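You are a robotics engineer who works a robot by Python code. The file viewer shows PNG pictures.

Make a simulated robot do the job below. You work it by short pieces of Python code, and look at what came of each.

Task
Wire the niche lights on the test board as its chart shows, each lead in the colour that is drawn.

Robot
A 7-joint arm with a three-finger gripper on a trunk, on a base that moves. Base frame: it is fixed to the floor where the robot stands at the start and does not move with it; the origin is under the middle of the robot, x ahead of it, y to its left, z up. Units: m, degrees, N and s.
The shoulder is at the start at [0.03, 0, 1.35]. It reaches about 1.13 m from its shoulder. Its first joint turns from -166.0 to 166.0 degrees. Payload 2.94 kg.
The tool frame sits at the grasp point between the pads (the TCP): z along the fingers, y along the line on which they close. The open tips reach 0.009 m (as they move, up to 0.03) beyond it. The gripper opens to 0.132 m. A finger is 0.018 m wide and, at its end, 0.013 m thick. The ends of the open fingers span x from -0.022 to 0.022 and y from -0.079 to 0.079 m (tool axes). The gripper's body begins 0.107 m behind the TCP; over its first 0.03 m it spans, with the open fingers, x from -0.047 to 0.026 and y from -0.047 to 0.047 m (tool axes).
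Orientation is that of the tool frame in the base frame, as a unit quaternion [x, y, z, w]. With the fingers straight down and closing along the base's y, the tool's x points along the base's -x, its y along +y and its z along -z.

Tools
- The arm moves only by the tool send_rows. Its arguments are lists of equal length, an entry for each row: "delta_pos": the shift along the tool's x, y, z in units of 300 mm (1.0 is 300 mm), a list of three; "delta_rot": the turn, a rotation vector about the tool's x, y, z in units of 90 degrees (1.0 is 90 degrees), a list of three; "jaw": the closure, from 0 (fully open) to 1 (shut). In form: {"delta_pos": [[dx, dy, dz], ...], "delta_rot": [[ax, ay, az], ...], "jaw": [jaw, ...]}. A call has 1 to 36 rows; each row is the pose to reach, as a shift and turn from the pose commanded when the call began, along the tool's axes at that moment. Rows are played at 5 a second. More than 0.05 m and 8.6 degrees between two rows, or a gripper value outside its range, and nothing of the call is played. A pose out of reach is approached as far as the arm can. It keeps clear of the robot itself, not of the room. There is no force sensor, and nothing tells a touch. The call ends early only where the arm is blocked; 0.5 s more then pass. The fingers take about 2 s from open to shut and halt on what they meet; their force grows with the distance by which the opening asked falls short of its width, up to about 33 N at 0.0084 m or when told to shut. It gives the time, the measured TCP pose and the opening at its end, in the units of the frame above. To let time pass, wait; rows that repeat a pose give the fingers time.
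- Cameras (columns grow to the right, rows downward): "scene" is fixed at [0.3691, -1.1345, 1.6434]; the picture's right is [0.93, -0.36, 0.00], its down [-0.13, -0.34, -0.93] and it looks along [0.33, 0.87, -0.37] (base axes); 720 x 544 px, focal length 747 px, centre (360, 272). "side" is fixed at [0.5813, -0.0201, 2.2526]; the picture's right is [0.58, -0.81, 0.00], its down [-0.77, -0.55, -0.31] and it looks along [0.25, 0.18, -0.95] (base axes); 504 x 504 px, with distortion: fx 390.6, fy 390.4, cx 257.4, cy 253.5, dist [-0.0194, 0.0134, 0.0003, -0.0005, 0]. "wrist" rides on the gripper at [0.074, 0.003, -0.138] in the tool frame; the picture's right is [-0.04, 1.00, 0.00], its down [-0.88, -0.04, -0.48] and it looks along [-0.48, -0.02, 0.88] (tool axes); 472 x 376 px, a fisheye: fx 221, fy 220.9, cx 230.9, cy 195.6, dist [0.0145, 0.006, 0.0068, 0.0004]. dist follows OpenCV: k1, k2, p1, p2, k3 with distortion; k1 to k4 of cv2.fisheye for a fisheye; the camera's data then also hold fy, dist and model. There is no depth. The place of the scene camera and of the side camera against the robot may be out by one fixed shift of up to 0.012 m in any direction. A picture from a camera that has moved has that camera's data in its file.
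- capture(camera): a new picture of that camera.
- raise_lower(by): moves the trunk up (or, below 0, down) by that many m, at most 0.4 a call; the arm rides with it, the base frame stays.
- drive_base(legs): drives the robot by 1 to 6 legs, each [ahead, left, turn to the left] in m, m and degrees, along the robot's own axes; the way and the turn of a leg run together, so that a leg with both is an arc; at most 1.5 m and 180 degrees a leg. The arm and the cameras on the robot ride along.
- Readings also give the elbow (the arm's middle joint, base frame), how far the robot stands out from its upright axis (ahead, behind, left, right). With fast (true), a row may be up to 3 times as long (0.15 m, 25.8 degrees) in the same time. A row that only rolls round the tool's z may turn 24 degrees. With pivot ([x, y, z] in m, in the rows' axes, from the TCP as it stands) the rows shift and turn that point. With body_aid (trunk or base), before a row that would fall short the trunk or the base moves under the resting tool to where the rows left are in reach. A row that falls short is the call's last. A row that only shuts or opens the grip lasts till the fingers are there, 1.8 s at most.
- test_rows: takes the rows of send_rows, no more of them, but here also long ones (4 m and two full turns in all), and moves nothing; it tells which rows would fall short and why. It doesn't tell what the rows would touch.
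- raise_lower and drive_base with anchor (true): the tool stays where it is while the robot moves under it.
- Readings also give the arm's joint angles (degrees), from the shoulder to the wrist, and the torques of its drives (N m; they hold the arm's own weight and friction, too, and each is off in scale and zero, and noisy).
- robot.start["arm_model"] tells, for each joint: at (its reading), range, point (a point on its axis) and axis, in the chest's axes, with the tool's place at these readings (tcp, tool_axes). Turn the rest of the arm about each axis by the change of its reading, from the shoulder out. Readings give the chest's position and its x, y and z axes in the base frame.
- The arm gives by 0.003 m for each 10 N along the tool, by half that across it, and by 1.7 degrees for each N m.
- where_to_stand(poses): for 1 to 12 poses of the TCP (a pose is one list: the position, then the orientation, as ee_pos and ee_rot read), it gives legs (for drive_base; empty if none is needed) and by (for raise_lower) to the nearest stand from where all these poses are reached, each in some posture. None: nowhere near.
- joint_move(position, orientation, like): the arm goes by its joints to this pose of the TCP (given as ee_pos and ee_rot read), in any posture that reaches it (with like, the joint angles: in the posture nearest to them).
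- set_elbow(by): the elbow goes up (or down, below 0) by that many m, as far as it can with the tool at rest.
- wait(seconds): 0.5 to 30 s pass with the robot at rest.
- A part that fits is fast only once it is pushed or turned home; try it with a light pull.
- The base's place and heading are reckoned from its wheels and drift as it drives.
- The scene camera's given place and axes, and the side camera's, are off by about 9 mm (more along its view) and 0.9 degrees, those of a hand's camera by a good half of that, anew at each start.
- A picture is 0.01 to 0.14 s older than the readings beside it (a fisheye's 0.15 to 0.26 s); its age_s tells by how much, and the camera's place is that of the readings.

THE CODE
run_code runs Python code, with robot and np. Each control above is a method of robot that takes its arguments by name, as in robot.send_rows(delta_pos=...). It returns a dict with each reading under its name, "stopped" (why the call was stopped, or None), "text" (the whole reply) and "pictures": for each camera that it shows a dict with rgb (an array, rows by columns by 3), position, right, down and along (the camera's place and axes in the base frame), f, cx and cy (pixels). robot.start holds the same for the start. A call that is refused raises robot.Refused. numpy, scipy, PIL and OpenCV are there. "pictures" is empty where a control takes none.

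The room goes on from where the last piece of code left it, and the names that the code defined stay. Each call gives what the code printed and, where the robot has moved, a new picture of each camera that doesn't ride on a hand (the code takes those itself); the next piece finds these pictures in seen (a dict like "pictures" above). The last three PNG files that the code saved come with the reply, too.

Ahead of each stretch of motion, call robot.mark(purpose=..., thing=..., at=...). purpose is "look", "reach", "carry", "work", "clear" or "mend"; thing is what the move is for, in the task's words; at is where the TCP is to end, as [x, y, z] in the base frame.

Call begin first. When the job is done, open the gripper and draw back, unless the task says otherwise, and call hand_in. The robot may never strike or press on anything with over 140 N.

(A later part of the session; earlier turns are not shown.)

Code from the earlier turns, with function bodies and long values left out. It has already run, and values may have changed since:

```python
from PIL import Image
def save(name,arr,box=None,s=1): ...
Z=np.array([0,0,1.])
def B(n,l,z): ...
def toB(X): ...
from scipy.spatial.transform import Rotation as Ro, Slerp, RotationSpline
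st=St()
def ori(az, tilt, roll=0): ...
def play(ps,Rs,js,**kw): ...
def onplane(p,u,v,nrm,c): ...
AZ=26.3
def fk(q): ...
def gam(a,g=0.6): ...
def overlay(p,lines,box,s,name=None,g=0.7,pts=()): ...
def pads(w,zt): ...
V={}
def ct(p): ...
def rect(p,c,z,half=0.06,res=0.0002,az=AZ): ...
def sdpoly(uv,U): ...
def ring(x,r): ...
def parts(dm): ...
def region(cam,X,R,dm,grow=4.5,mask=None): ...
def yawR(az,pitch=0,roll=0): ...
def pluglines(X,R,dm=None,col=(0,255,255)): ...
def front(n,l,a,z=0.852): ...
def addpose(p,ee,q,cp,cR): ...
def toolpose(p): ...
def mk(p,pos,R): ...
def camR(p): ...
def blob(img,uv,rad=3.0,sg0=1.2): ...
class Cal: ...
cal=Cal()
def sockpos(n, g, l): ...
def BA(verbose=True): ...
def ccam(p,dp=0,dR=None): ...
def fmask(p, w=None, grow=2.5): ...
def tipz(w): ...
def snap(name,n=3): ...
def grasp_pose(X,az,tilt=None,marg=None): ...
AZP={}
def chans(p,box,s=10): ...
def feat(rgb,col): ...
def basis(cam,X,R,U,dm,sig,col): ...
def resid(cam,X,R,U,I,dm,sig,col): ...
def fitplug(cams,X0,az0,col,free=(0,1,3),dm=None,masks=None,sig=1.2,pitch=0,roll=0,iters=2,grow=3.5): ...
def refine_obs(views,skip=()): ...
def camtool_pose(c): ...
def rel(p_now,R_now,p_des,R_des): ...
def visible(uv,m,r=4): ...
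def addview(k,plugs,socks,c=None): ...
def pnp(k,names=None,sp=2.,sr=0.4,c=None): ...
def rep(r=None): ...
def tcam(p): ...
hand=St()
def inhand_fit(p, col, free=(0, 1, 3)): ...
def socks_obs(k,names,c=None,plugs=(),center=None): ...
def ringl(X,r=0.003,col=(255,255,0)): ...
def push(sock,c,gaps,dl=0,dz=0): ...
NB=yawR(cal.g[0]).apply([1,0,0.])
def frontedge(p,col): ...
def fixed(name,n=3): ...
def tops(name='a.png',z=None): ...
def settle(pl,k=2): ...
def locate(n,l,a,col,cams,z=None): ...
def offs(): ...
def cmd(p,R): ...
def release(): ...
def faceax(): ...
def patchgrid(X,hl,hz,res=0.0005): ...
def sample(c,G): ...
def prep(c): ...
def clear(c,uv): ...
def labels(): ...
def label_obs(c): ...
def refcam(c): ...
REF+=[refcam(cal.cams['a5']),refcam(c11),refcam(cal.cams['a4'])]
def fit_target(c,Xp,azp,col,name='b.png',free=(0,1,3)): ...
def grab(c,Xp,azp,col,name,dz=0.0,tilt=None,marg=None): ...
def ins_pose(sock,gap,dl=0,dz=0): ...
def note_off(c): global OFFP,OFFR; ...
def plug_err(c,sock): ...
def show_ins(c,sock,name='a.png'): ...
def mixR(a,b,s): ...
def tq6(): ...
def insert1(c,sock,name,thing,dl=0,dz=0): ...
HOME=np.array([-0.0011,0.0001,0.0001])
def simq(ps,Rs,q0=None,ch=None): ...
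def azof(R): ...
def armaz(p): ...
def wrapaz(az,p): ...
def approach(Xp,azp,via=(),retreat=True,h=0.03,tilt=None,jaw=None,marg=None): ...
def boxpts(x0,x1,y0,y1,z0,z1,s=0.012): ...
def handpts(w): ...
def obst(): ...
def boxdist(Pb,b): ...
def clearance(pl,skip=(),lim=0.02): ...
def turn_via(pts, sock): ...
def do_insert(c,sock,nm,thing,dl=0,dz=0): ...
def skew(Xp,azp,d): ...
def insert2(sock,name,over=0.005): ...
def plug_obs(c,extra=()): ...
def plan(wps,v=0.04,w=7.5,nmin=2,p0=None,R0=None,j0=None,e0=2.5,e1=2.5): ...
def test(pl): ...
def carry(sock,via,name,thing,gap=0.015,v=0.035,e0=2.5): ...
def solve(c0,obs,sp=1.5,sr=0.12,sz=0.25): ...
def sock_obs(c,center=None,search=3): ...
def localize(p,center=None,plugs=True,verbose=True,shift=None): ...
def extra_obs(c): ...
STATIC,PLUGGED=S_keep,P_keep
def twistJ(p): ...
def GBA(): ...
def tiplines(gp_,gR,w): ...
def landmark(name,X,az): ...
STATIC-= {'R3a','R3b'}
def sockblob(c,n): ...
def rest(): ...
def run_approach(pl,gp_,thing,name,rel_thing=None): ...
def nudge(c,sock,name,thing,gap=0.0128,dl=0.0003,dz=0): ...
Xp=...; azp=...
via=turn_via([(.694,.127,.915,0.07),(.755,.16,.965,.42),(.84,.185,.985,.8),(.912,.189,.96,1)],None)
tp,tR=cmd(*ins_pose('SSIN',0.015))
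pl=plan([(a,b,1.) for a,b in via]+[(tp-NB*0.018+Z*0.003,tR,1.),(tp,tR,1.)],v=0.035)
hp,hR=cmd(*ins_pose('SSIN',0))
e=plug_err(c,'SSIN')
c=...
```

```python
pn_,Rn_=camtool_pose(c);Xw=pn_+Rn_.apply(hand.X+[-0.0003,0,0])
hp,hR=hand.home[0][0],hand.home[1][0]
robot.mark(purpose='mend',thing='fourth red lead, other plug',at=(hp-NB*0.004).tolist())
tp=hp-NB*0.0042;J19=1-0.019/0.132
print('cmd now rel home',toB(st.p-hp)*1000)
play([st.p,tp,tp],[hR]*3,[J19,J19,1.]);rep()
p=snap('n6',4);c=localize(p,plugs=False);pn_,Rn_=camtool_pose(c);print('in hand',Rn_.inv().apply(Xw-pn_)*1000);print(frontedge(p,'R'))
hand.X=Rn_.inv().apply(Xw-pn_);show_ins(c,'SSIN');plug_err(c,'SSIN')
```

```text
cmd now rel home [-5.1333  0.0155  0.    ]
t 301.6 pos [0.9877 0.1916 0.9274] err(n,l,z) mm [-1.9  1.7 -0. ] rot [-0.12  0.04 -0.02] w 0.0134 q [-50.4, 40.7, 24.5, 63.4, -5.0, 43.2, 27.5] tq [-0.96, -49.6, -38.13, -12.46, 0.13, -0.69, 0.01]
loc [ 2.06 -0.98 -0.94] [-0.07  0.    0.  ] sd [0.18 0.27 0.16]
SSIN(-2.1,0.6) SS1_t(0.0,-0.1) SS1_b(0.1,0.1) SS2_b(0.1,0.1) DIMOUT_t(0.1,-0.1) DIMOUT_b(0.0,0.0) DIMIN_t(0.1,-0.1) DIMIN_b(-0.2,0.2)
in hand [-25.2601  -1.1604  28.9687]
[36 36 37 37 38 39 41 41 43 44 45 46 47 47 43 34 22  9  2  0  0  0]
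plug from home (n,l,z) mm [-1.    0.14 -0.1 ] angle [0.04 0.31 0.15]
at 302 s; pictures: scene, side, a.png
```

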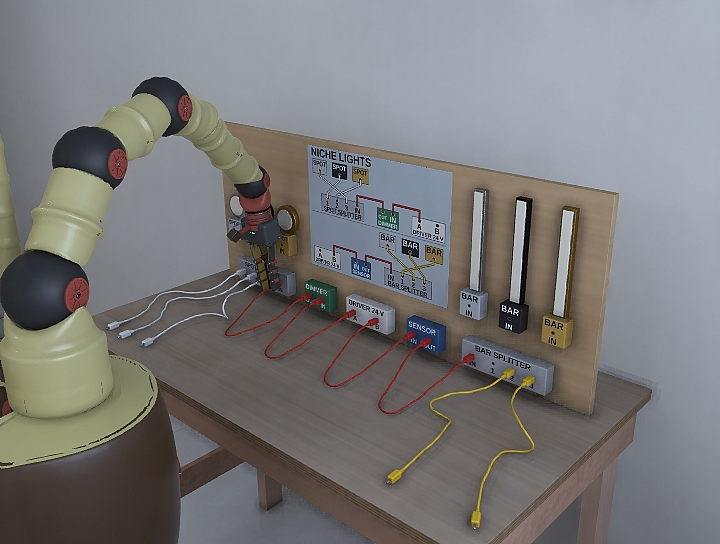

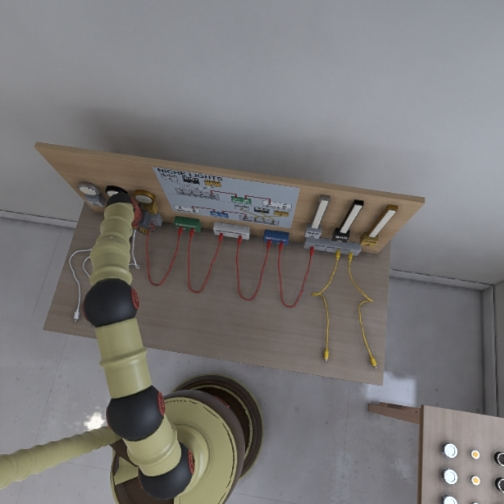

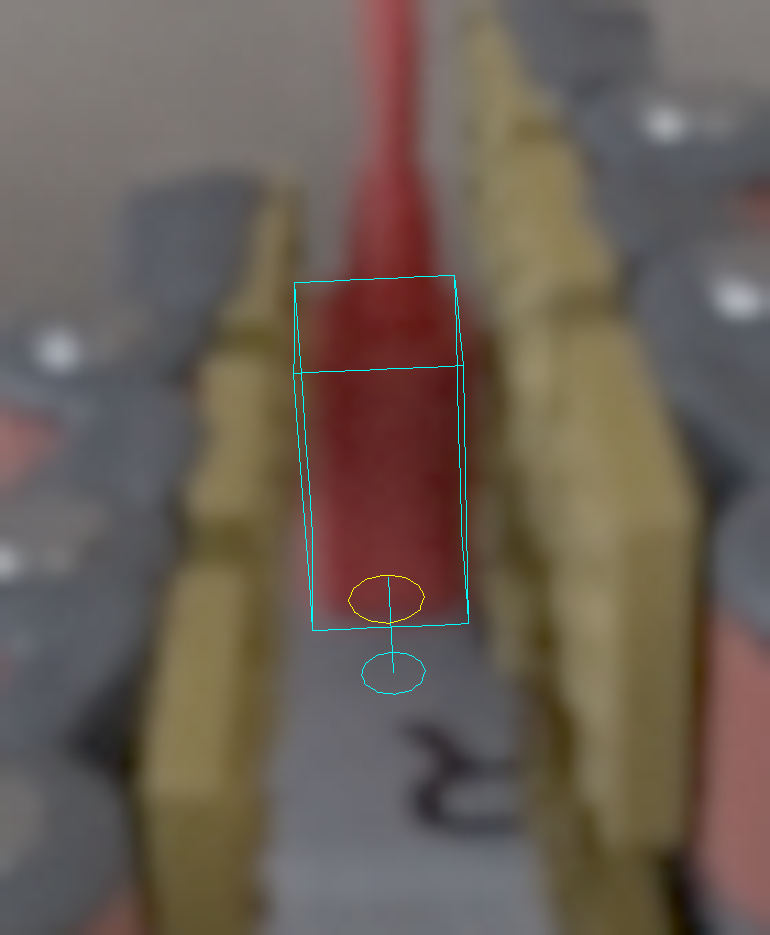

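```python
PLUGGED['SSIN']='R'
c=localize(V['n6'],plugs=False);plug_err(c,'SSIN')
robot.mark(purpose='work',thing='fourth red lead, other plug',at=ins_pose('SSIN',0)[0].tolist())
hand.home=([st.p+NB*0.0003],[st.R])
c,e=insert2('SSIN','n7',over=0.0055)
```

```text
loc [ 2.05 -1.12 -0.9 ] [-0.04  0.02  0.03] sd [0.18 0.27 0.16]
SS1_t(-0.0,-0.1) SS1_b(0.1,0.1) SS2_b(0.0,0.1) DIMOUT_t(-0.0,-0.1) DIMOUT_b(-0.1,0.0) DIMIN_t(0.0,-0.1) DIMIN_b(-0.0,0.1)
plug from home (n,l,z) mm [-1.02  0.03 -0.06] angle [0.07 0.31 0.17]
t 302.7 pos [0.988  0.1915 0.9277] err(n,l,z) mm [-7.5  1.6  0.3] rot [-0.12  0.52 -0.02] w 0.0134 q [-50.3, 41.5, 24.0, 62.6, -4.7, 44.1, 27.2] tq [2.12, -50.46, -41.37, -15.55, -0.59, -3.28, -0.06]
dtq push [ 1.5 -1.7 -4.5 -4.  -0.5 -3.  -0.1]
t 303.4 pos [0.9878 0.1912 0.9274] err(n,l,z) mm [-0.6  1.3 -0. ] rot [-0.12  0.04 -0.02] w 0.0134 q [-50.4, 40.4, 24.7, 63.7, -5.0, 42.8, 27.5] tq [-1.0, -49.06, -35.09, -10.25, 0.3, 0.29, 0.05]
dtq pull [-1.6 -0.3  1.8  1.3  0.4  0.6  0. ]
loc [ 2.05 -0.16 -0.18] [-0.05  0.01 -0.11] sd [0.16 0.25 0.15]
plug from home (n,l,z) mm [-0.82 -0.07  0.  ] angle [0.07 0.23 0.12]
[37 37 37 38 39 40 41 42 43 44 45 47 47 46 43 34 21  9  2  0  0  0]
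at 303 s; pictures: scene, side, a.png
```

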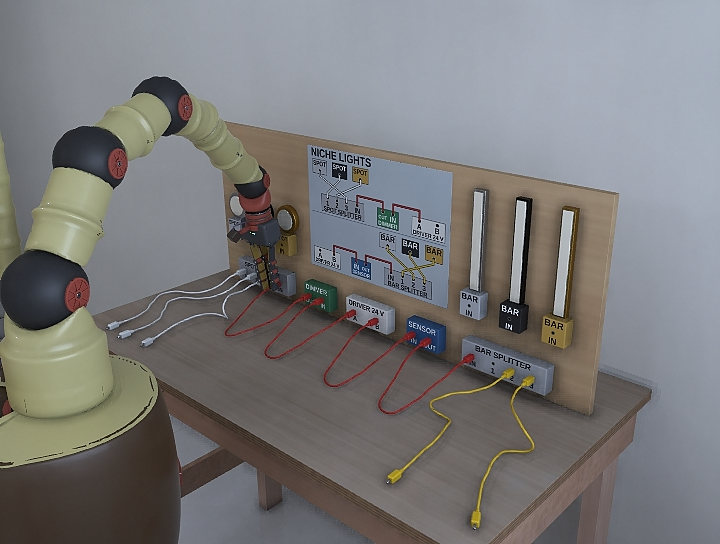

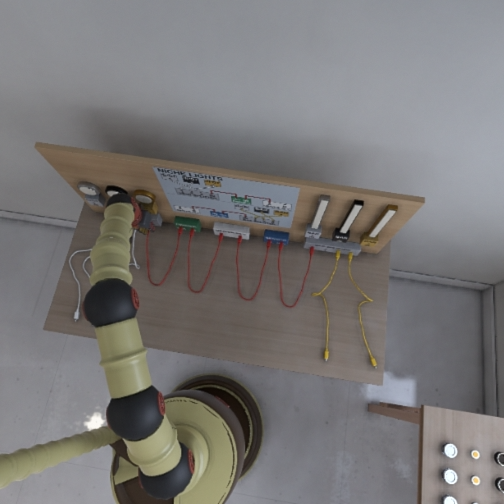

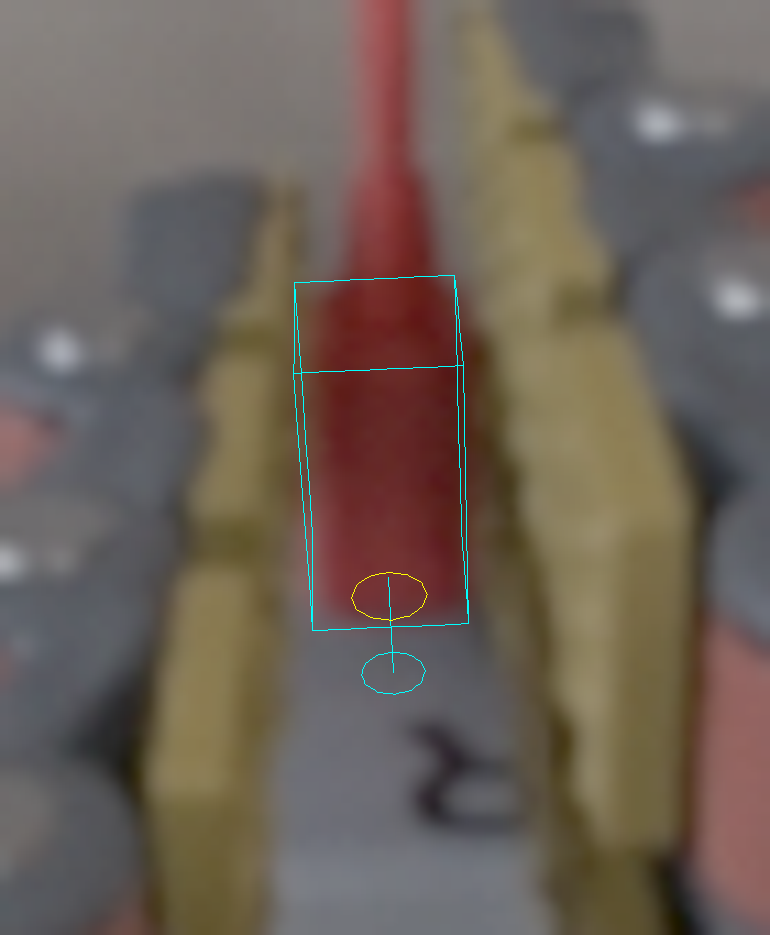

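```python
ims=[]
for nm in('j5h','k4h','n5h','n7'):
    p=V[nm];g=p['rgb'][195:235,234:242].astype(float).mean((1,2));print(nm,np.round(g).astype(int))
    ims.append(np.array(Image.fromarray(gam(p['rgb'],0.6)).crop((222,185,254,240)).resize((32*10,55*10),Image.BICUBIC)))
save('a.png',np.hstack(ims));print(list(V.keys()))
```

```text
j5h [65 68 69 71 73 75 77 77 73 62 49 43 42 44 47 49 49 46 38 35 36 37 37 37 38 38 36 40 51 58 62 64 64 61 58 56 57 57 56 56]
k4h [41 43 46 47 48 48 46 43 44 46 48 49 51 52 51 46 40 38 39 39 40 41 41 39 31 39 58 69 72 73 74 72 70 69 69 70 71 71 71 71]
n5h [23 24 26 26 26 26 27 31 38 41 42 42 43 44 44 43 40 37 39 42 43 41 37 37 39 45 51 56 61 65 68 66 63 62 61 61 60 61 61 61]
n7 [23 23 25 25 26 27 28 29 28 28 28 33 40 43 43 44 46 47 49 49 45 40 43 47 50 47 44 42 42 45 51 57 62 65 67 67 65 63 62 62]
['W3', 'a0', 'a1', 'W2', 'a2', 'a3', 'a4', 'a5', 'a6', 'a7', 'a8', 'a9', 'a10', 'a11', 'b1', 'b2', 'b3', 'b4', 'b5', 'c1', 'c2', 'c3', 'c4i', 'c4h', 'd1', 'd2', 'd3', 'd4i', 'd4h', 'd5', 'e1', 'e2', 'e3', 'e4', 'e5i', 'e5h', 'f1', 'f2', 'f3', 'f4', 'f5', 'f6i', 'f6h', 'g1', 'g2', 'g3', 'g4', 'g5i', 'g5h', 'h1', 'h1b', 'h2', 'h3', 'h4i', 'h4h', 'i1', 'i2', 'i3', 'i4i', 'i4h', 'j1', 'j2', 'j3', 'j4', 'j5i', 'j5h', 'k1', 'k1b', 'k2', 'k3', 'k4i', 'k4h', 'm1', 'm2', 'm3', 'm4', 'm5', 'm6i', 'm6h', 'n1', 'n2', 'n3', 'n4', 'n5i', 'n5h', 'n6', 'n7']
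at 303 s; pictures: a.png
```

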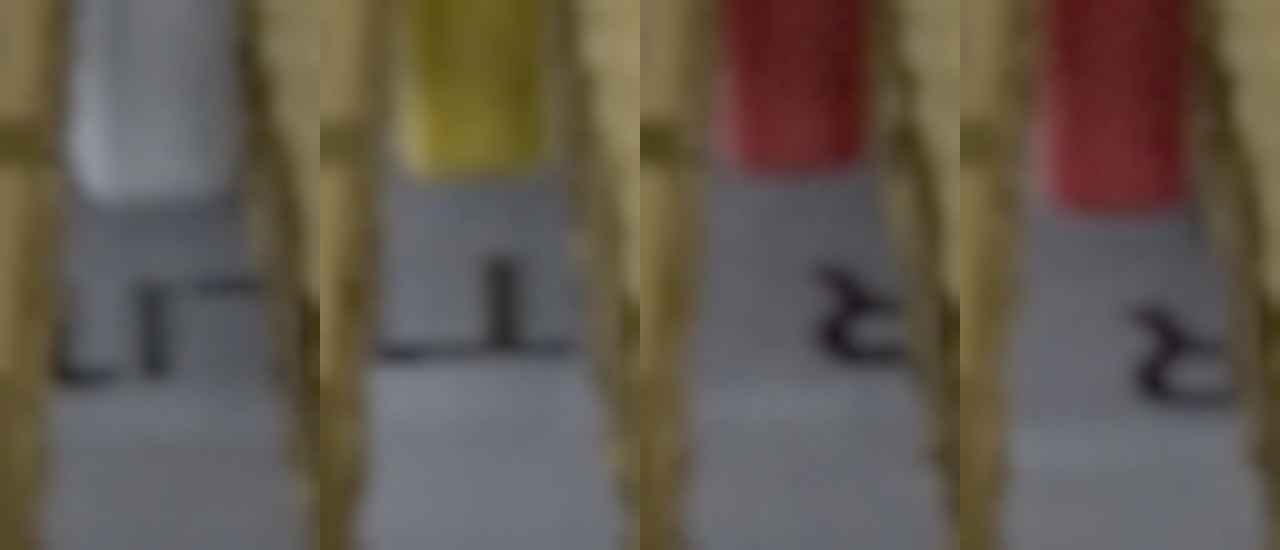

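```python
cs,cd=fixed('scene'),fixed('side')
Xp,azp=locate(.6556,.2419,-165,'W',[cs]);print(toB(cal.P['W3f']),AZP['W3f']-AZ)
azp=AZP['W3f'];Xp=cal.P['W3f']+yawR(azp).apply([0.012,0,0]);STATIC.discard('W3f')
OFFP=B(-.001,-.0005,0.0013);OFFR=Ro.from_rotvec(B(.15,0,0),degrees=True)
pl,gp_,ok=approach(Xp,azp-1,via=[B(.91,.2,1.0),B(.78,.225,.97)],marg=.003)
r=clearance(pl,skip=('table','plug SSIN'))
```

```text
plug [0.6554 0.241  0.8535] -164.3 15.8
[0.6556 0.2419 0.8535] -165.29719344616746
28 would fall short: row 25, 26, 27, 28 (row 25: joint 7 at its end (1 is at the shoulder); short by 0.002 m and 43.0 degrees; another posture of the arm reaches the last pose; with body_aid the robot looks for a place from which the rows are in reach)
q end [[ -66.6   18.1   39.3   88.4    5.8   41.5 -158.1    0. ]
 [ -66.8   20.6   40.7   87.5    6.1   38.6 -158.2    0. ]]
clearance {'SS': (0.0078, 0), 'spG': (0.0182, 0), 'spGlamp': (0.0123, 0), 'plug SS3': (0.0147, 0)}
at 303 s; pictures: scene, side
```

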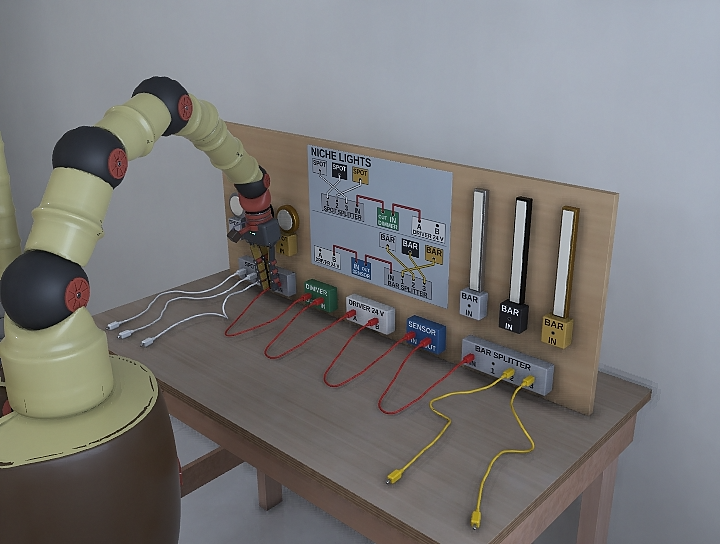

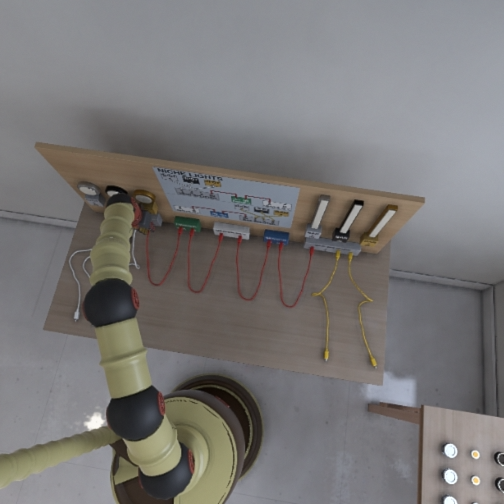

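```python
def mkrows(ps,Rs,js,p0=None,R0=None):
    p0=st.p if p0 is None else p0; R0=st.R if R0 is None else R0
    rv=[];prev=np.zeros(3)
    for R in Rs:
        r=(R0.inv()*R).as_rotvec(degrees=True);a=np.linalg.norm(r)
        if a>90:
            r2=r-360*r/a
            if np.linalg.norm(r2-prev)<np.linalg.norm(r-prev): r=r2
        rv.append(r);prev=r
    return dict(delta_pos=[(R0.inv().apply(p-p0)/0.3).tolist() for p in ps],delta_rot=[(r/90).tolist() for r in rv],jaw=[float(j) for j in js])
print(np.round(np.array(mkrows(*pl)['delta_rot'])*90)[-8:])
try: test(pl)
except Exception as e: print(e)
```

```text
[[ -23.    0. -153.]
 [ -24.    0. -161.]
 [ -25.    0. -169.]
 [ -26.    0. -177.]
 [ -27.   -0. -185.]
 [ -28.   -0. -190.]
 [ -28.   -0. -192.]
 [ -28.   -0. -192.]]
28 every row is in reach
at 303 s; pictures: scene, side
```

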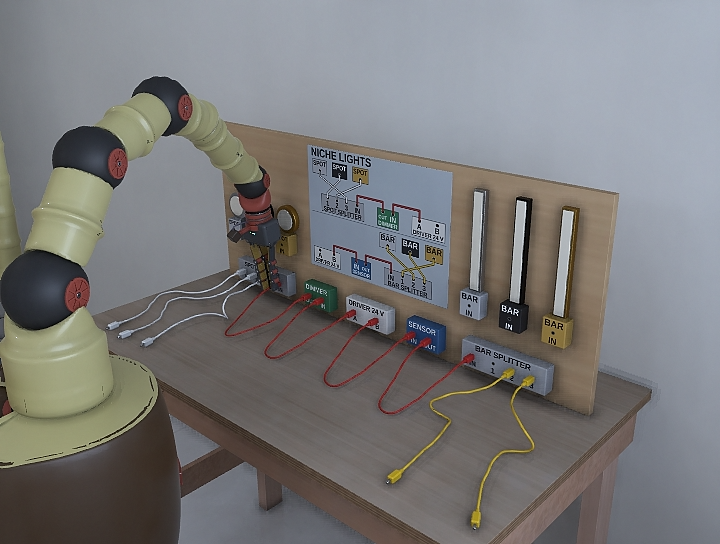

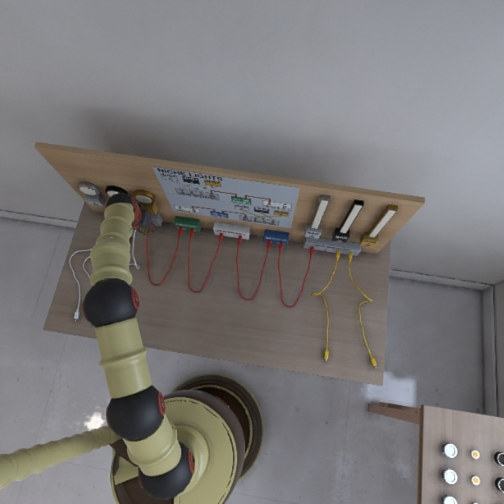

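```python
c=run_approach(pl,gp_,'third white lead, other plug','o1',rel_thing='fourth red lead')
Xp,azp=fit_target(c,Xp,azp,'W')
```

```text
t 310.7 pos [0.6736 0.2457 0.9115] err(n,l,z) mm [-1.4 -0.5 -0.3] rot [-0.03  0.26 -0.17] w 0.0275 q [-66.7, 18.3, 38.5, 88.6, 5.6, 41.7, -157.6] tq [0.3, -35.74, -31.08, -8.1, 0.11, 0.5, 0.03]
loc [ 3.38 -1.88 -0.52] [-0.02 -0.03 -0.16] sd [0.73 0.4  0.81]
W2f(0.0,0.2) W1f(-0.1,-0.1)
off (array([-2.6836,  1.7217,  0.8206]), array([ 0.0738, -0.2595,  0.3627]))
target moved [-0.4 -0.4  0. ] -2.8 fit 9.58 [0. 0.]
at 311 s; pictures: scene, side, a.png, b.png
```

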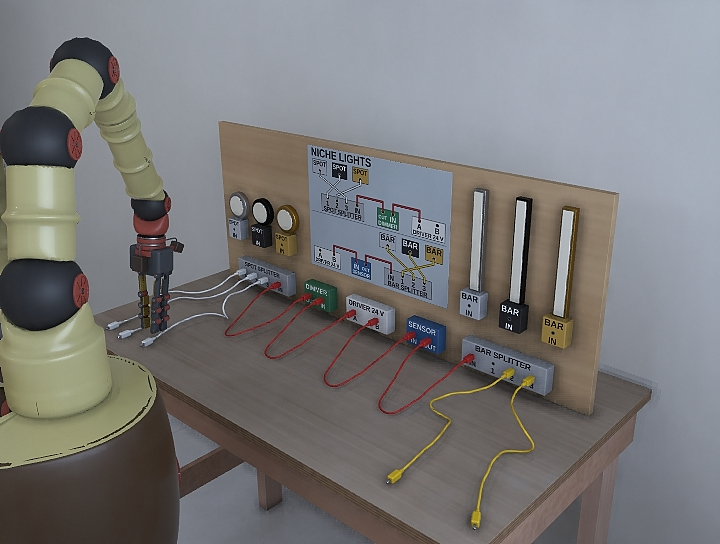

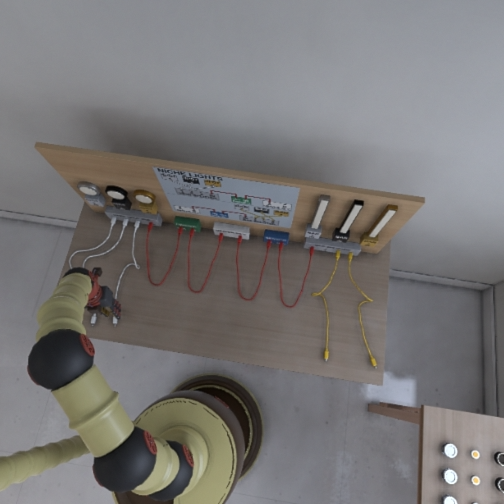

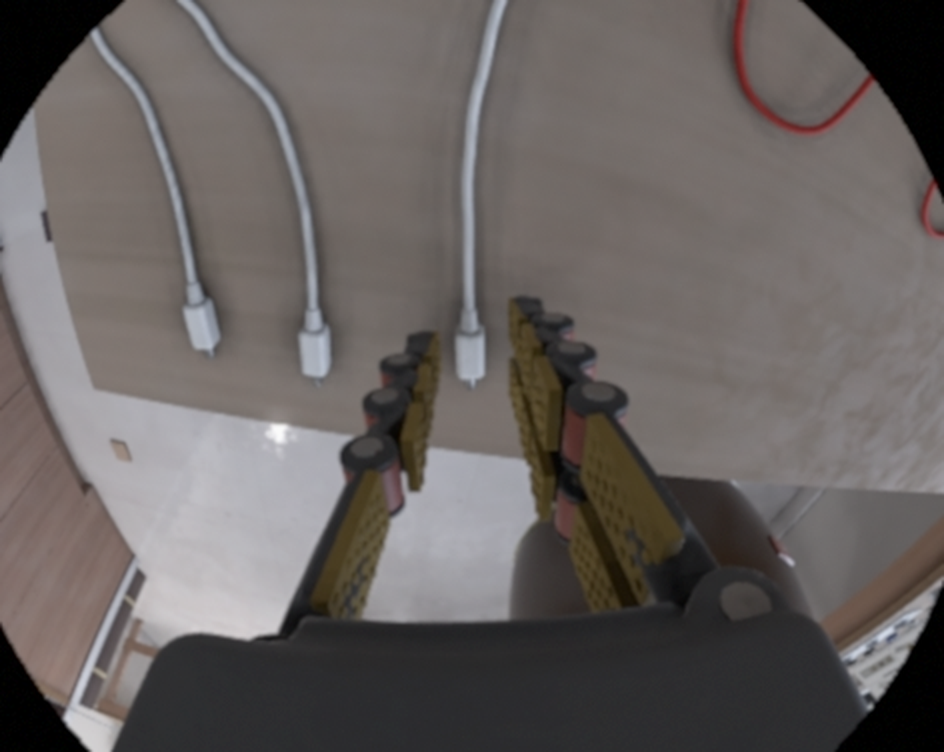

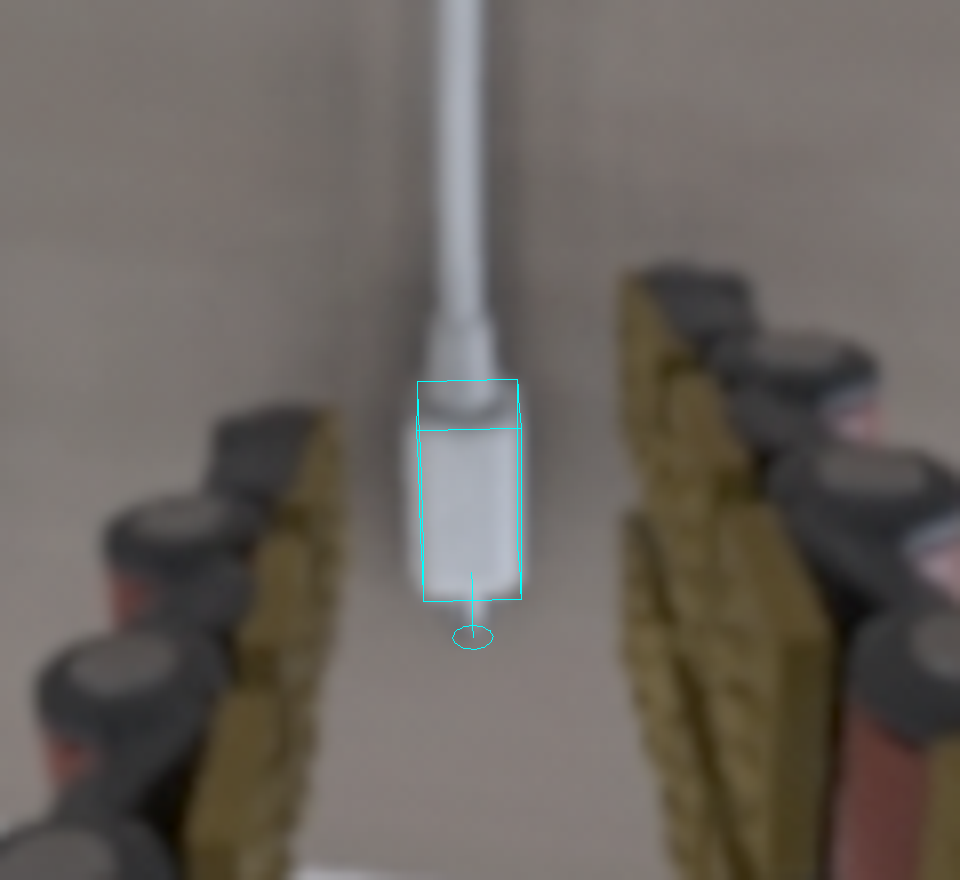

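```python
c=grab(c,*skew(Xp,azp,0),'W','o2',dz=-0.0004,marg=0.0028)
```

```text
t 312.8 pos [0.6691 0.2467 0.8816] err(n,l,z) mm [0.4 0.6 0.4] rot [-0.23 -0.27  0.2 ] w 0.013 q [-67.4, 20.2, 40.1, 88.3, 5.4, 38.0, -155.8] tq [0.49, -35.93, -29.29, -6.91, 0.29, 0.25, -0.04]
loc [ 3.05 -1.7  -0.36] [-0.02 -0.02 -0.19] sd [0.73 0.35 0.73]
W2f(0.1,0.2) W1f(-0.1,-0.1)
at grasp [-0.28  0.91  0.19]
in hand [-24.6218   0.6267  30.5725] yaw [ 179.6746   -7.5678 -179.6132]
[112 114 116 118 120 123 126 130 134 137 140 144 152 155 129  99  86  84  84  82  83  85]
at 313 s; pictures: scene, side, a.png
```

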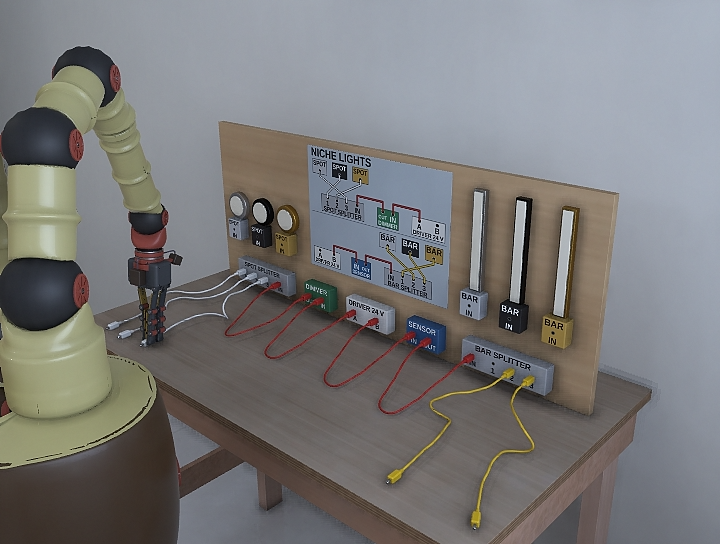

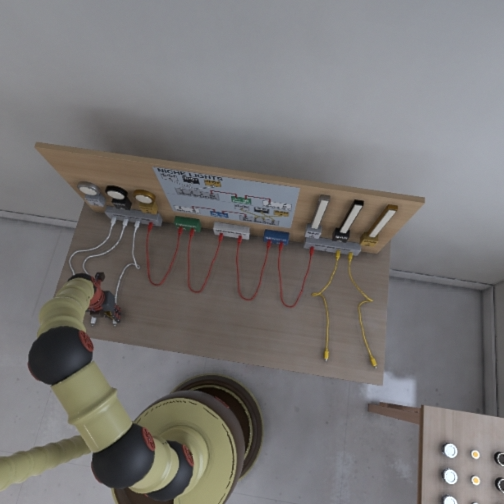

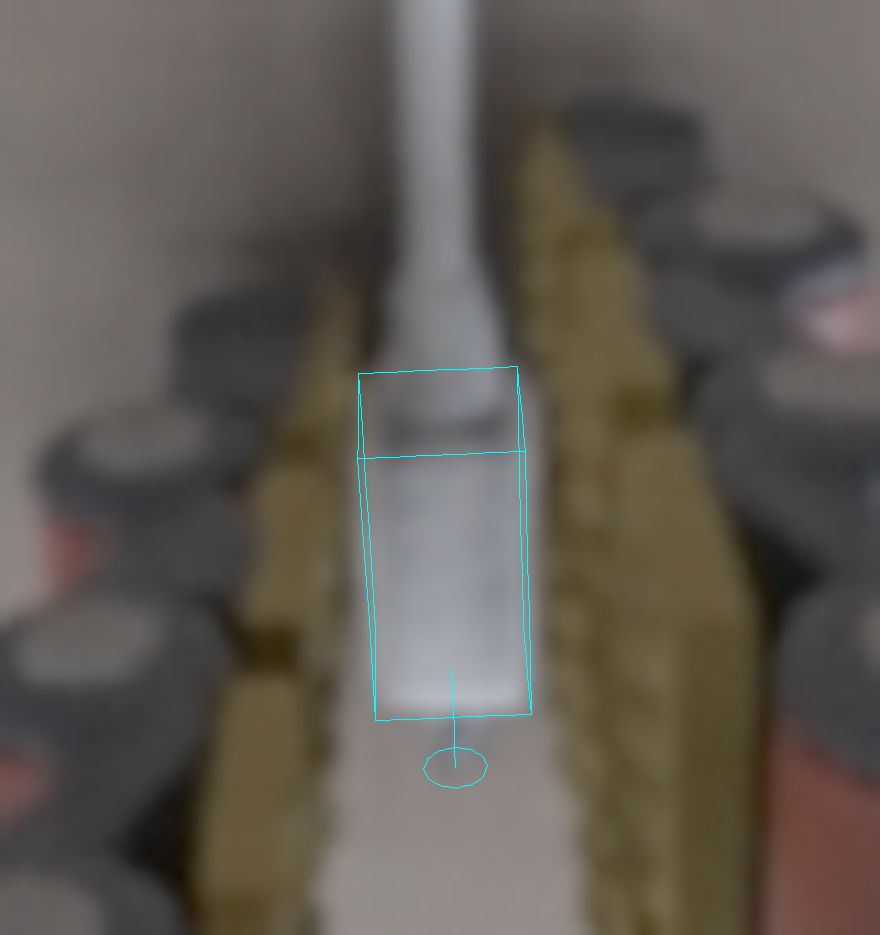

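```python
hand.X[0]=-0.0244;hand.R=ori(0,7.8).inv()
OFFP=B(-.001,-.001,.0013);OFFR=Ro.from_rotvec(B(.25,.2,-.1),degrees=True)
via=turn_via([(.674,.25,.92,0.06),(.735,.30,.99,.38),(.825,.35,1.045,.76),(.905,.364,1.052,1)],None)
tp,tR=cmd(*ins_pose('spS',0.015))
pl=plan([(a,b,1.) for a,b in via]+[(tp-NB*0.018+Z*0.003,tR,1.),(tp,tR,1.)],v=0.035)
clearance(pl,skip=('table',))
hp,hR=cmd(*ins_pose('spS',0));clearance(([hp],[hR],[1.]),skip=('table',))
print(np.round(simq(pl[0],pl[1])[::3],0))
c=carry('spS',via,'o3','third white lead, other plug')
```

```text
clearance {'spS': (0.0174, 27)}
clearance {'spS': (0.0024, 0), 'spSlamp': (0.0127, 0)}
[[ -66.   20.   40.   89.    7.   39. -156.    0.]
 [ -65.   16.   37.   90.   10.   42. -138.    0.]
 [ -64.   17.   35.   88.   12.   44. -116.    0.]
 [ -64.   18.   32.   86.   12.   44.  -91.    0.]
 [ -65.   19.   30.   83.   10.   44.  -65.    0.]
 [ -65.   21.   27.   80.    7.   45.  -37.    0.]
 [ -66.   25.   25.   75.    2.   47.   -9.    0.]
 [ -66.   30.   22.   69.   -2.   51.   18.    0.]
 [ -65.   39.   18.   59.   -5.   58.   41.    0.]
 [ -61.   51.   12.   46.   -4.   65.   37.    0.]]
30 every row is in reach
t 318.9 pos [0.9755 0.3672 1.0394] err(n,l,z) mm [-1.6  3.3 -0.5] rot [-0.21  0.17  0.16] w 0.013 q [-62.2, 50.2, 12.4, 46.2, -4.9, 64.6, 37.8] tq [0.3, -54.01, -39.21, -13.62, -0.2, -0.25, -0.01]
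loc [ 1.56 -0.74 -1.31] [0.05 0.03 0.07] sd [0.33 0.29 0.41]
spS(0.0,-0.0) spG(-0.0,0.0)
off (array([ 0.3541, -2.1355,  2.1807]), array([ 0.2044, -0.1255, -0.2194]))
plug from home (n,l,z) mm [-16.51   1.21  -1.04] angle [0.04 0.33 0.12]
[69 70 72 74 77 80 83 86 88 90 91 92 91 84 73 68 72 77 82 88 94 96]
at 319 s; pictures: scene, side, a.png, b.png
```

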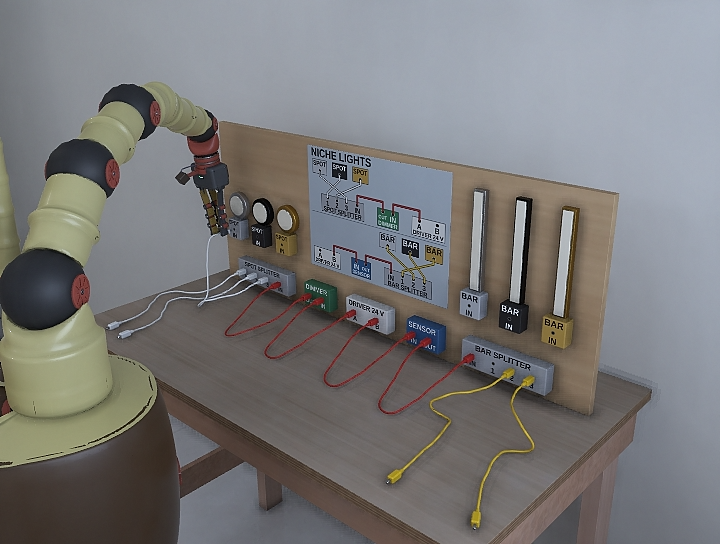

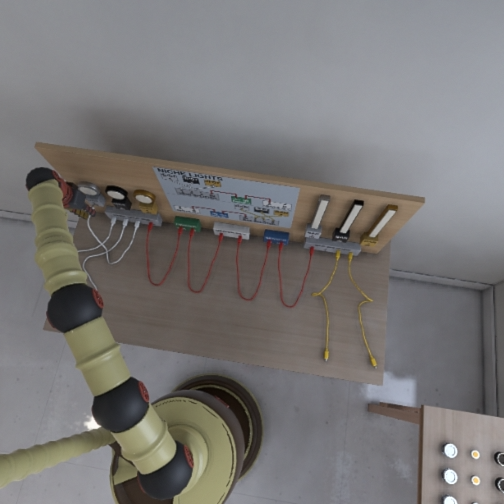

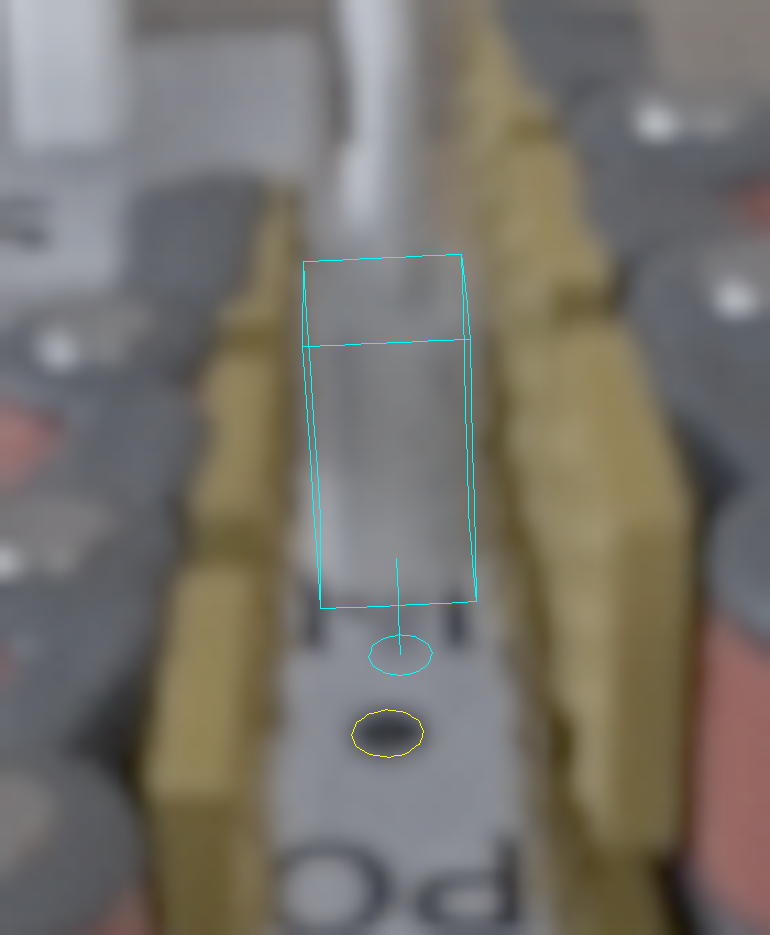

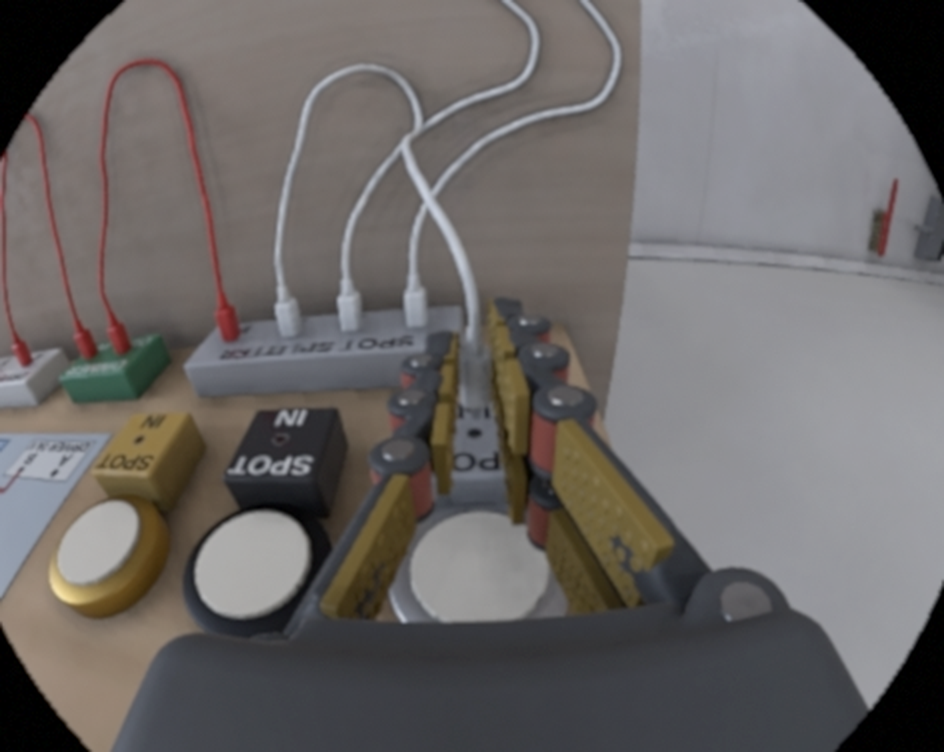

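```python
Rp=yawR(cal.g[0])
ln=sum([pluglines(cal.P[s]+Rp.apply(HOME),Rp)[:-2] for s in('SS1','SS2','SS3','SSIN')],[])
overlay(c,ln+ringl(cal.P['spB'])+ringl(cal.P['spG']),(55,135,235,245),7,'a.png',g=0.6)
def seated_obs(c,names):
    out={}
    for s in names:
        x,e=fitplug([c],cal.P[s]+Rp.apply(HOME),cal.g[0],PLUGGED[s],free=(0,1),masks=[c['mask']],sig=1.0 if PLUGGED[s]=='W' else 1.45,iters=2,grow=2.5)
        out[s]=(np.round(toB(x[:3]-(cal.P[s]+Rp.apply(HOME))*1000),2),e)
    return out
print(seated_obs(c,['SS1','SS2','SS3','SSIN']))
for nm in('n3','n7','m5','j4'):
    cc=localize(V[nm],plugs=False,verbose=False);print(nm,seated_obs(cc,['SS1','SS2']))
```

```text
{'SS1': (array([-0.68, -0.37,  0.  ]), 10.47), 'SS2': (array([-1.36,  0.4 ,  0.  ]), 14.68), 'SS3': (array([-1.66, -0.06,  0.  ]), 12.8), 'SSIN': (array([-1.64,  1.42,  0.  ]), 5.57)}
loc [ 0.91 -0.35 -0.31] [-0.09  0.05 -0.03] sd [0.14 0.22 0.15]
n3 {'SS1': (array([-1.75, -0.18,  0.  ]), 10.71), 'SS2': (array([-0.87, -0.09,  0.  ]), 10.57)}
loc [ 2.05 -0.16 -0.18] [-0.05  0.01 -0.11] sd [0.16 0.25 0.15]
n7 {'SS1': (array([-1.17, -0.21,  0.  ]), 10.56), 'SS2': (array([-0.99, -0.2 ,  0.  ]), 11.59)}
loc [0.71 0.54 0.61] [-0.01 -0.01  0.  ] sd [0.16 0.26 0.15]
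m5 {'SS1': (array([-1.01,  0.26,  0.  ]), 8.28), 'SS2': (array([-1.54, -0.63,  0.  ]), 9.75)}
loc [ 0.53  1.04 -0.17] [0.03 0.02 0.02] sd [1.06 0.65 0.69]
j4 {'SS1': (array([0.18, 1.38, 0.  ]), 9.42), 'SS2': (array([-5.83, -3.46,  0.  ]), 5.75)}
at 319 s; pictures: a.png
```

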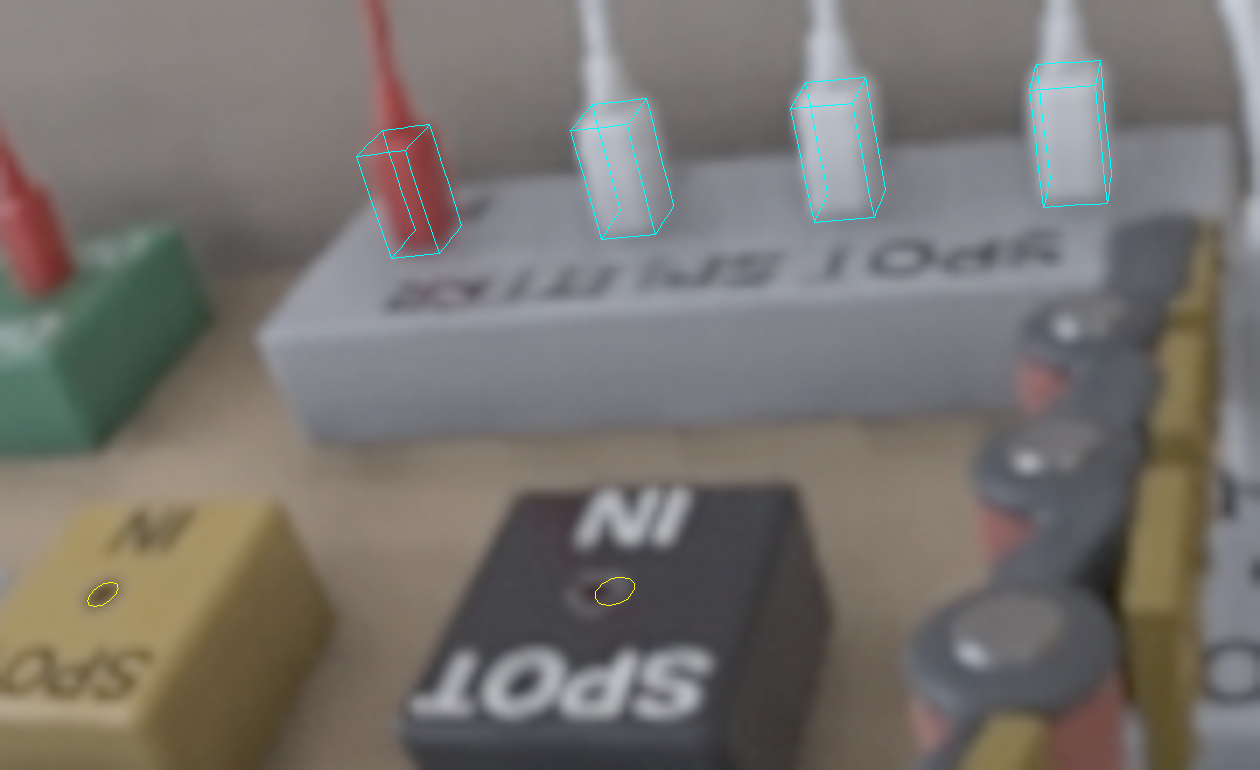

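```python
cal.P['spB']=(cal.P['spS']+cal.P['spG'])/2;cal.P['barB']=(cal.P['barS']+cal.P['barG'])/2
REF.append(c)
c=nudge(c,'spS','o4','third white lead, other plug',dl=0.0002,dz=-0.0001)
e=plug_err(c,'spS')
if abs(e[1])<0.001 and abs(e[2])<0.0009 and e[0]<-0.0115:
    c=do_insert(c,'spS','o5','third white lead, other plug',dl=0.0001,dz=-0.0002)
    cs,cd=tops('b.png')
```

```text
t 320.2 pos [0.98   0.3661 1.0385] err(n,l,z) mm [-0.6  3.1 -2.2] rot [-0.21 -0.2   0.3 ] w 0.013 q [-62.1, 50.4, 12.3, 46.0, -5.2, 64.3, 37.8] tq [0.33, -55.54, -38.9, -13.01, -0.11, -0.31, -0.01]
loc [ 1.16 -0.91 -0.19] [ 0.02  0.   -0.01] sd [0.27 0.22 0.32]
spS(0.0,-0.0) spG(-0.0,0.0) SS2_t(0.0,-0.0) spB_t(0.0,0.0) spB_b(0.0,0.0) spG_t(-0.0,-0.0) spG_b(0.0,-0.1)
off (array([-0.8488, -2.336 ,  2.012 ]), array([ 0.2233,  0.2201, -0.3431]))
plug from home (n,l,z) mm [-11.43   0.46   0.24] angle [-0.02 -0.35  0.13]
plug from home (n,l,z) mm [-11.43   0.46   0.24] angle [-0.02 -0.35  0.13]
at 320 s; pictures: scene, side, a.png
```

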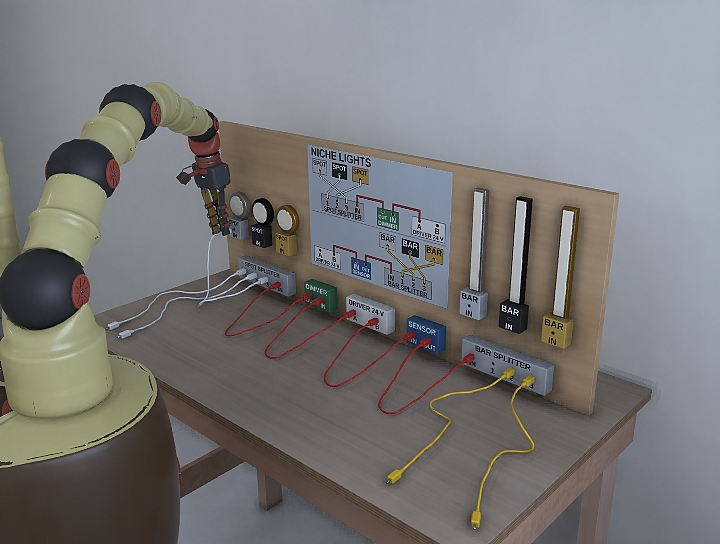

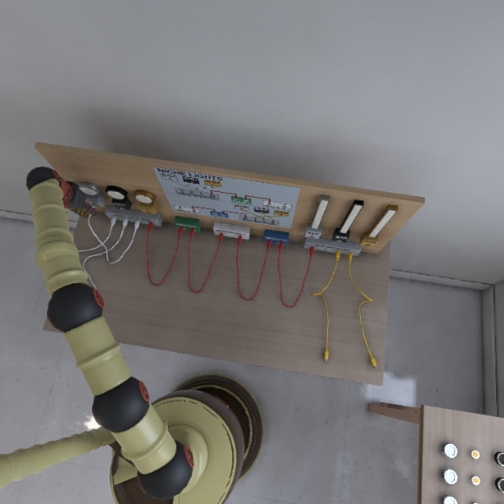

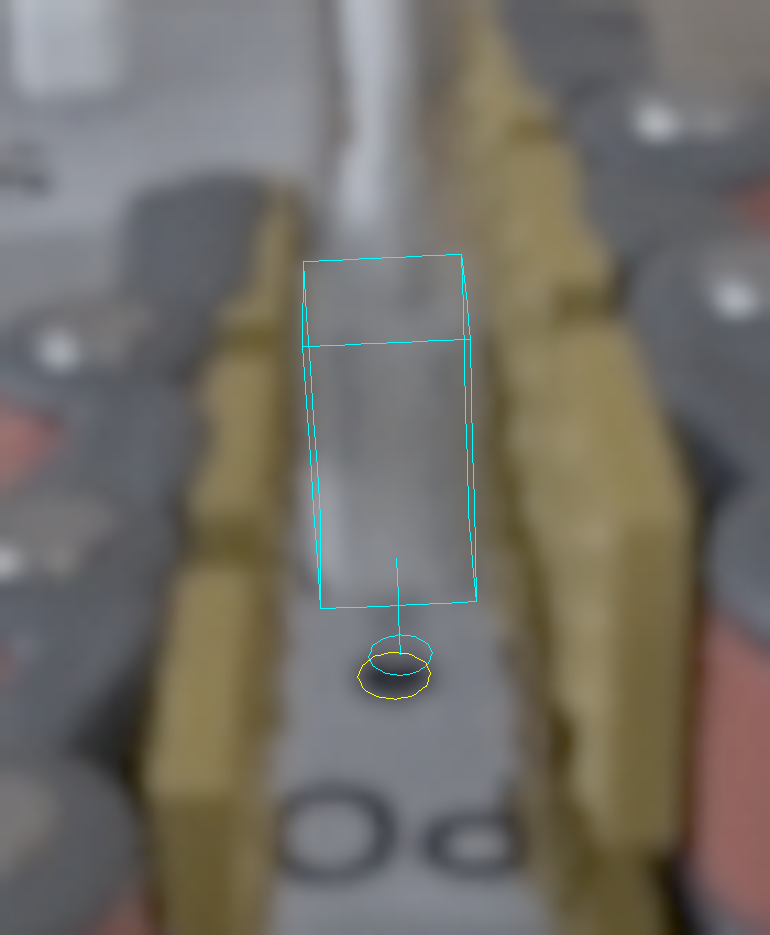

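```python
def insert1(c,sock,name,thing,dl=0,dz=0):
    nn,ll=faceax()
    for o in c.get('obs',[]):
        if o[0]==sock:
            X=onplane(c,*o[2],nn,cal.P[sock]@nn);d=(X-cal.P[sock]);print('socket seen off by l,z',round(d@ll*1000,2),round(d[2]*1000,2));cal.P[sock]=cal.P[sock]+ll*(d@ll)
    robot.mark(purpose='work',thing=thing,at=ins_pose(sock,0)[0].tolist())
    g0=-plug_err(c,sock)[0];t0=np.array(st.last['joint torques'])
    g1=min(g0-0.0005,0.0135)
    ps,Rs=push(sock,c,[g1]+[g for g in(0.0115,0.009,0.0065,0.005,0.005) if g<g1-0.001],dl,dz)
    hand.home=push(sock,c,[0.],dl,dz);hand.t0=t0
    play(ps,Rs,[1.]*len(ps));rep();print('dtq',np.round(np.array(st.last['joint torques'])-t0,1))
    p=snap(name,3);c2=localize(p,plugs=False,verbose=False);e=plug_err(c2,sock);print(frontedge(p,hand.col));return c2,e
c=do_insert(c,'spS','o5','third white lead, other plug',dl=0.0001,dz=-0.0002)
cs,cd=tops('b.png')
```

```text
socket seen off by l,z 0.0 -0.01
plug from home (n,l,z) mm [-11.43   0.45   0.24] angle [-0.02 -0.35  0.13]
t 321.2 pos [0.9851 0.3656 1.0395] err(n,l,z) mm [-2.2  3.  -0.9] rot [-0.28  0.18  0.17] w 0.013 q [-61.6, 52.2, 11.2, 44.1, -4.6, 66.1, 37.3] tq [2.85, -55.59, -39.23, -13.52, -0.91, -0.76, 0.01]
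dtq [ 2.5 -0.1 -0.3 -0.5 -0.8 -0.4  0. ]
loc [ 1.81 -0.93 -2.21] [-0.04  0.    0.15] sd [0.29 0.23 0.36]
plug from home (n,l,z) mm [-6.83 -1.27 -1.43] angle [-0.07  0.4   0.01]
[63 64 66 67 68 71 73 75 78 81 82 84 82 75 65 58 55 49 42 39 46 57]
t 322.2 pos [0.9914 0.3658 1.0398] err(n,l,z) mm [-5.8  3.2 -0.6] rot [-0.27  0.65  0.03] w 0.013 q [-61.2, 55.1, 9.5, 41.1, -4.3, 68.4, 36.7] tq [4.63, -57.74, -43.27, -16.63, -2.15, -3.46, 0.04]
dtq push [ 4.3 -2.2 -4.4 -3.6 -2.  -3.2  0. ]
t 322.8 pos [0.991  0.3657 1.0393] err(n,l,z) mm [ 1.   3.1 -1.1] rot [-0.13 -0.21  0.18] w 0.013 q [-61.5, 53.1, 10.8, 43.1, -4.8, 66.3, 37.2] tq [0.68, -53.26, -36.2, -11.47, -0.32, 0.67, 0.05]
dtq pull [ 0.4  2.3  2.7  1.5 -0.2  1.   0.1]
loc [ 1.38 -0.04  0.35] [-0.02  0.07  0.2 ] sd [0.42 0.27 0.38]
plug from home (n,l,z) mm [0.14 0.51 0.5 ] angle [0.07 0.03 0.02]
[57 57 59 60 62 63 66 68 71 73 75 74 69 59 51 49 49 51 54 54 51 45]
SEATED spS
at 323 s; pictures: scene, side, a.png, b.png
```

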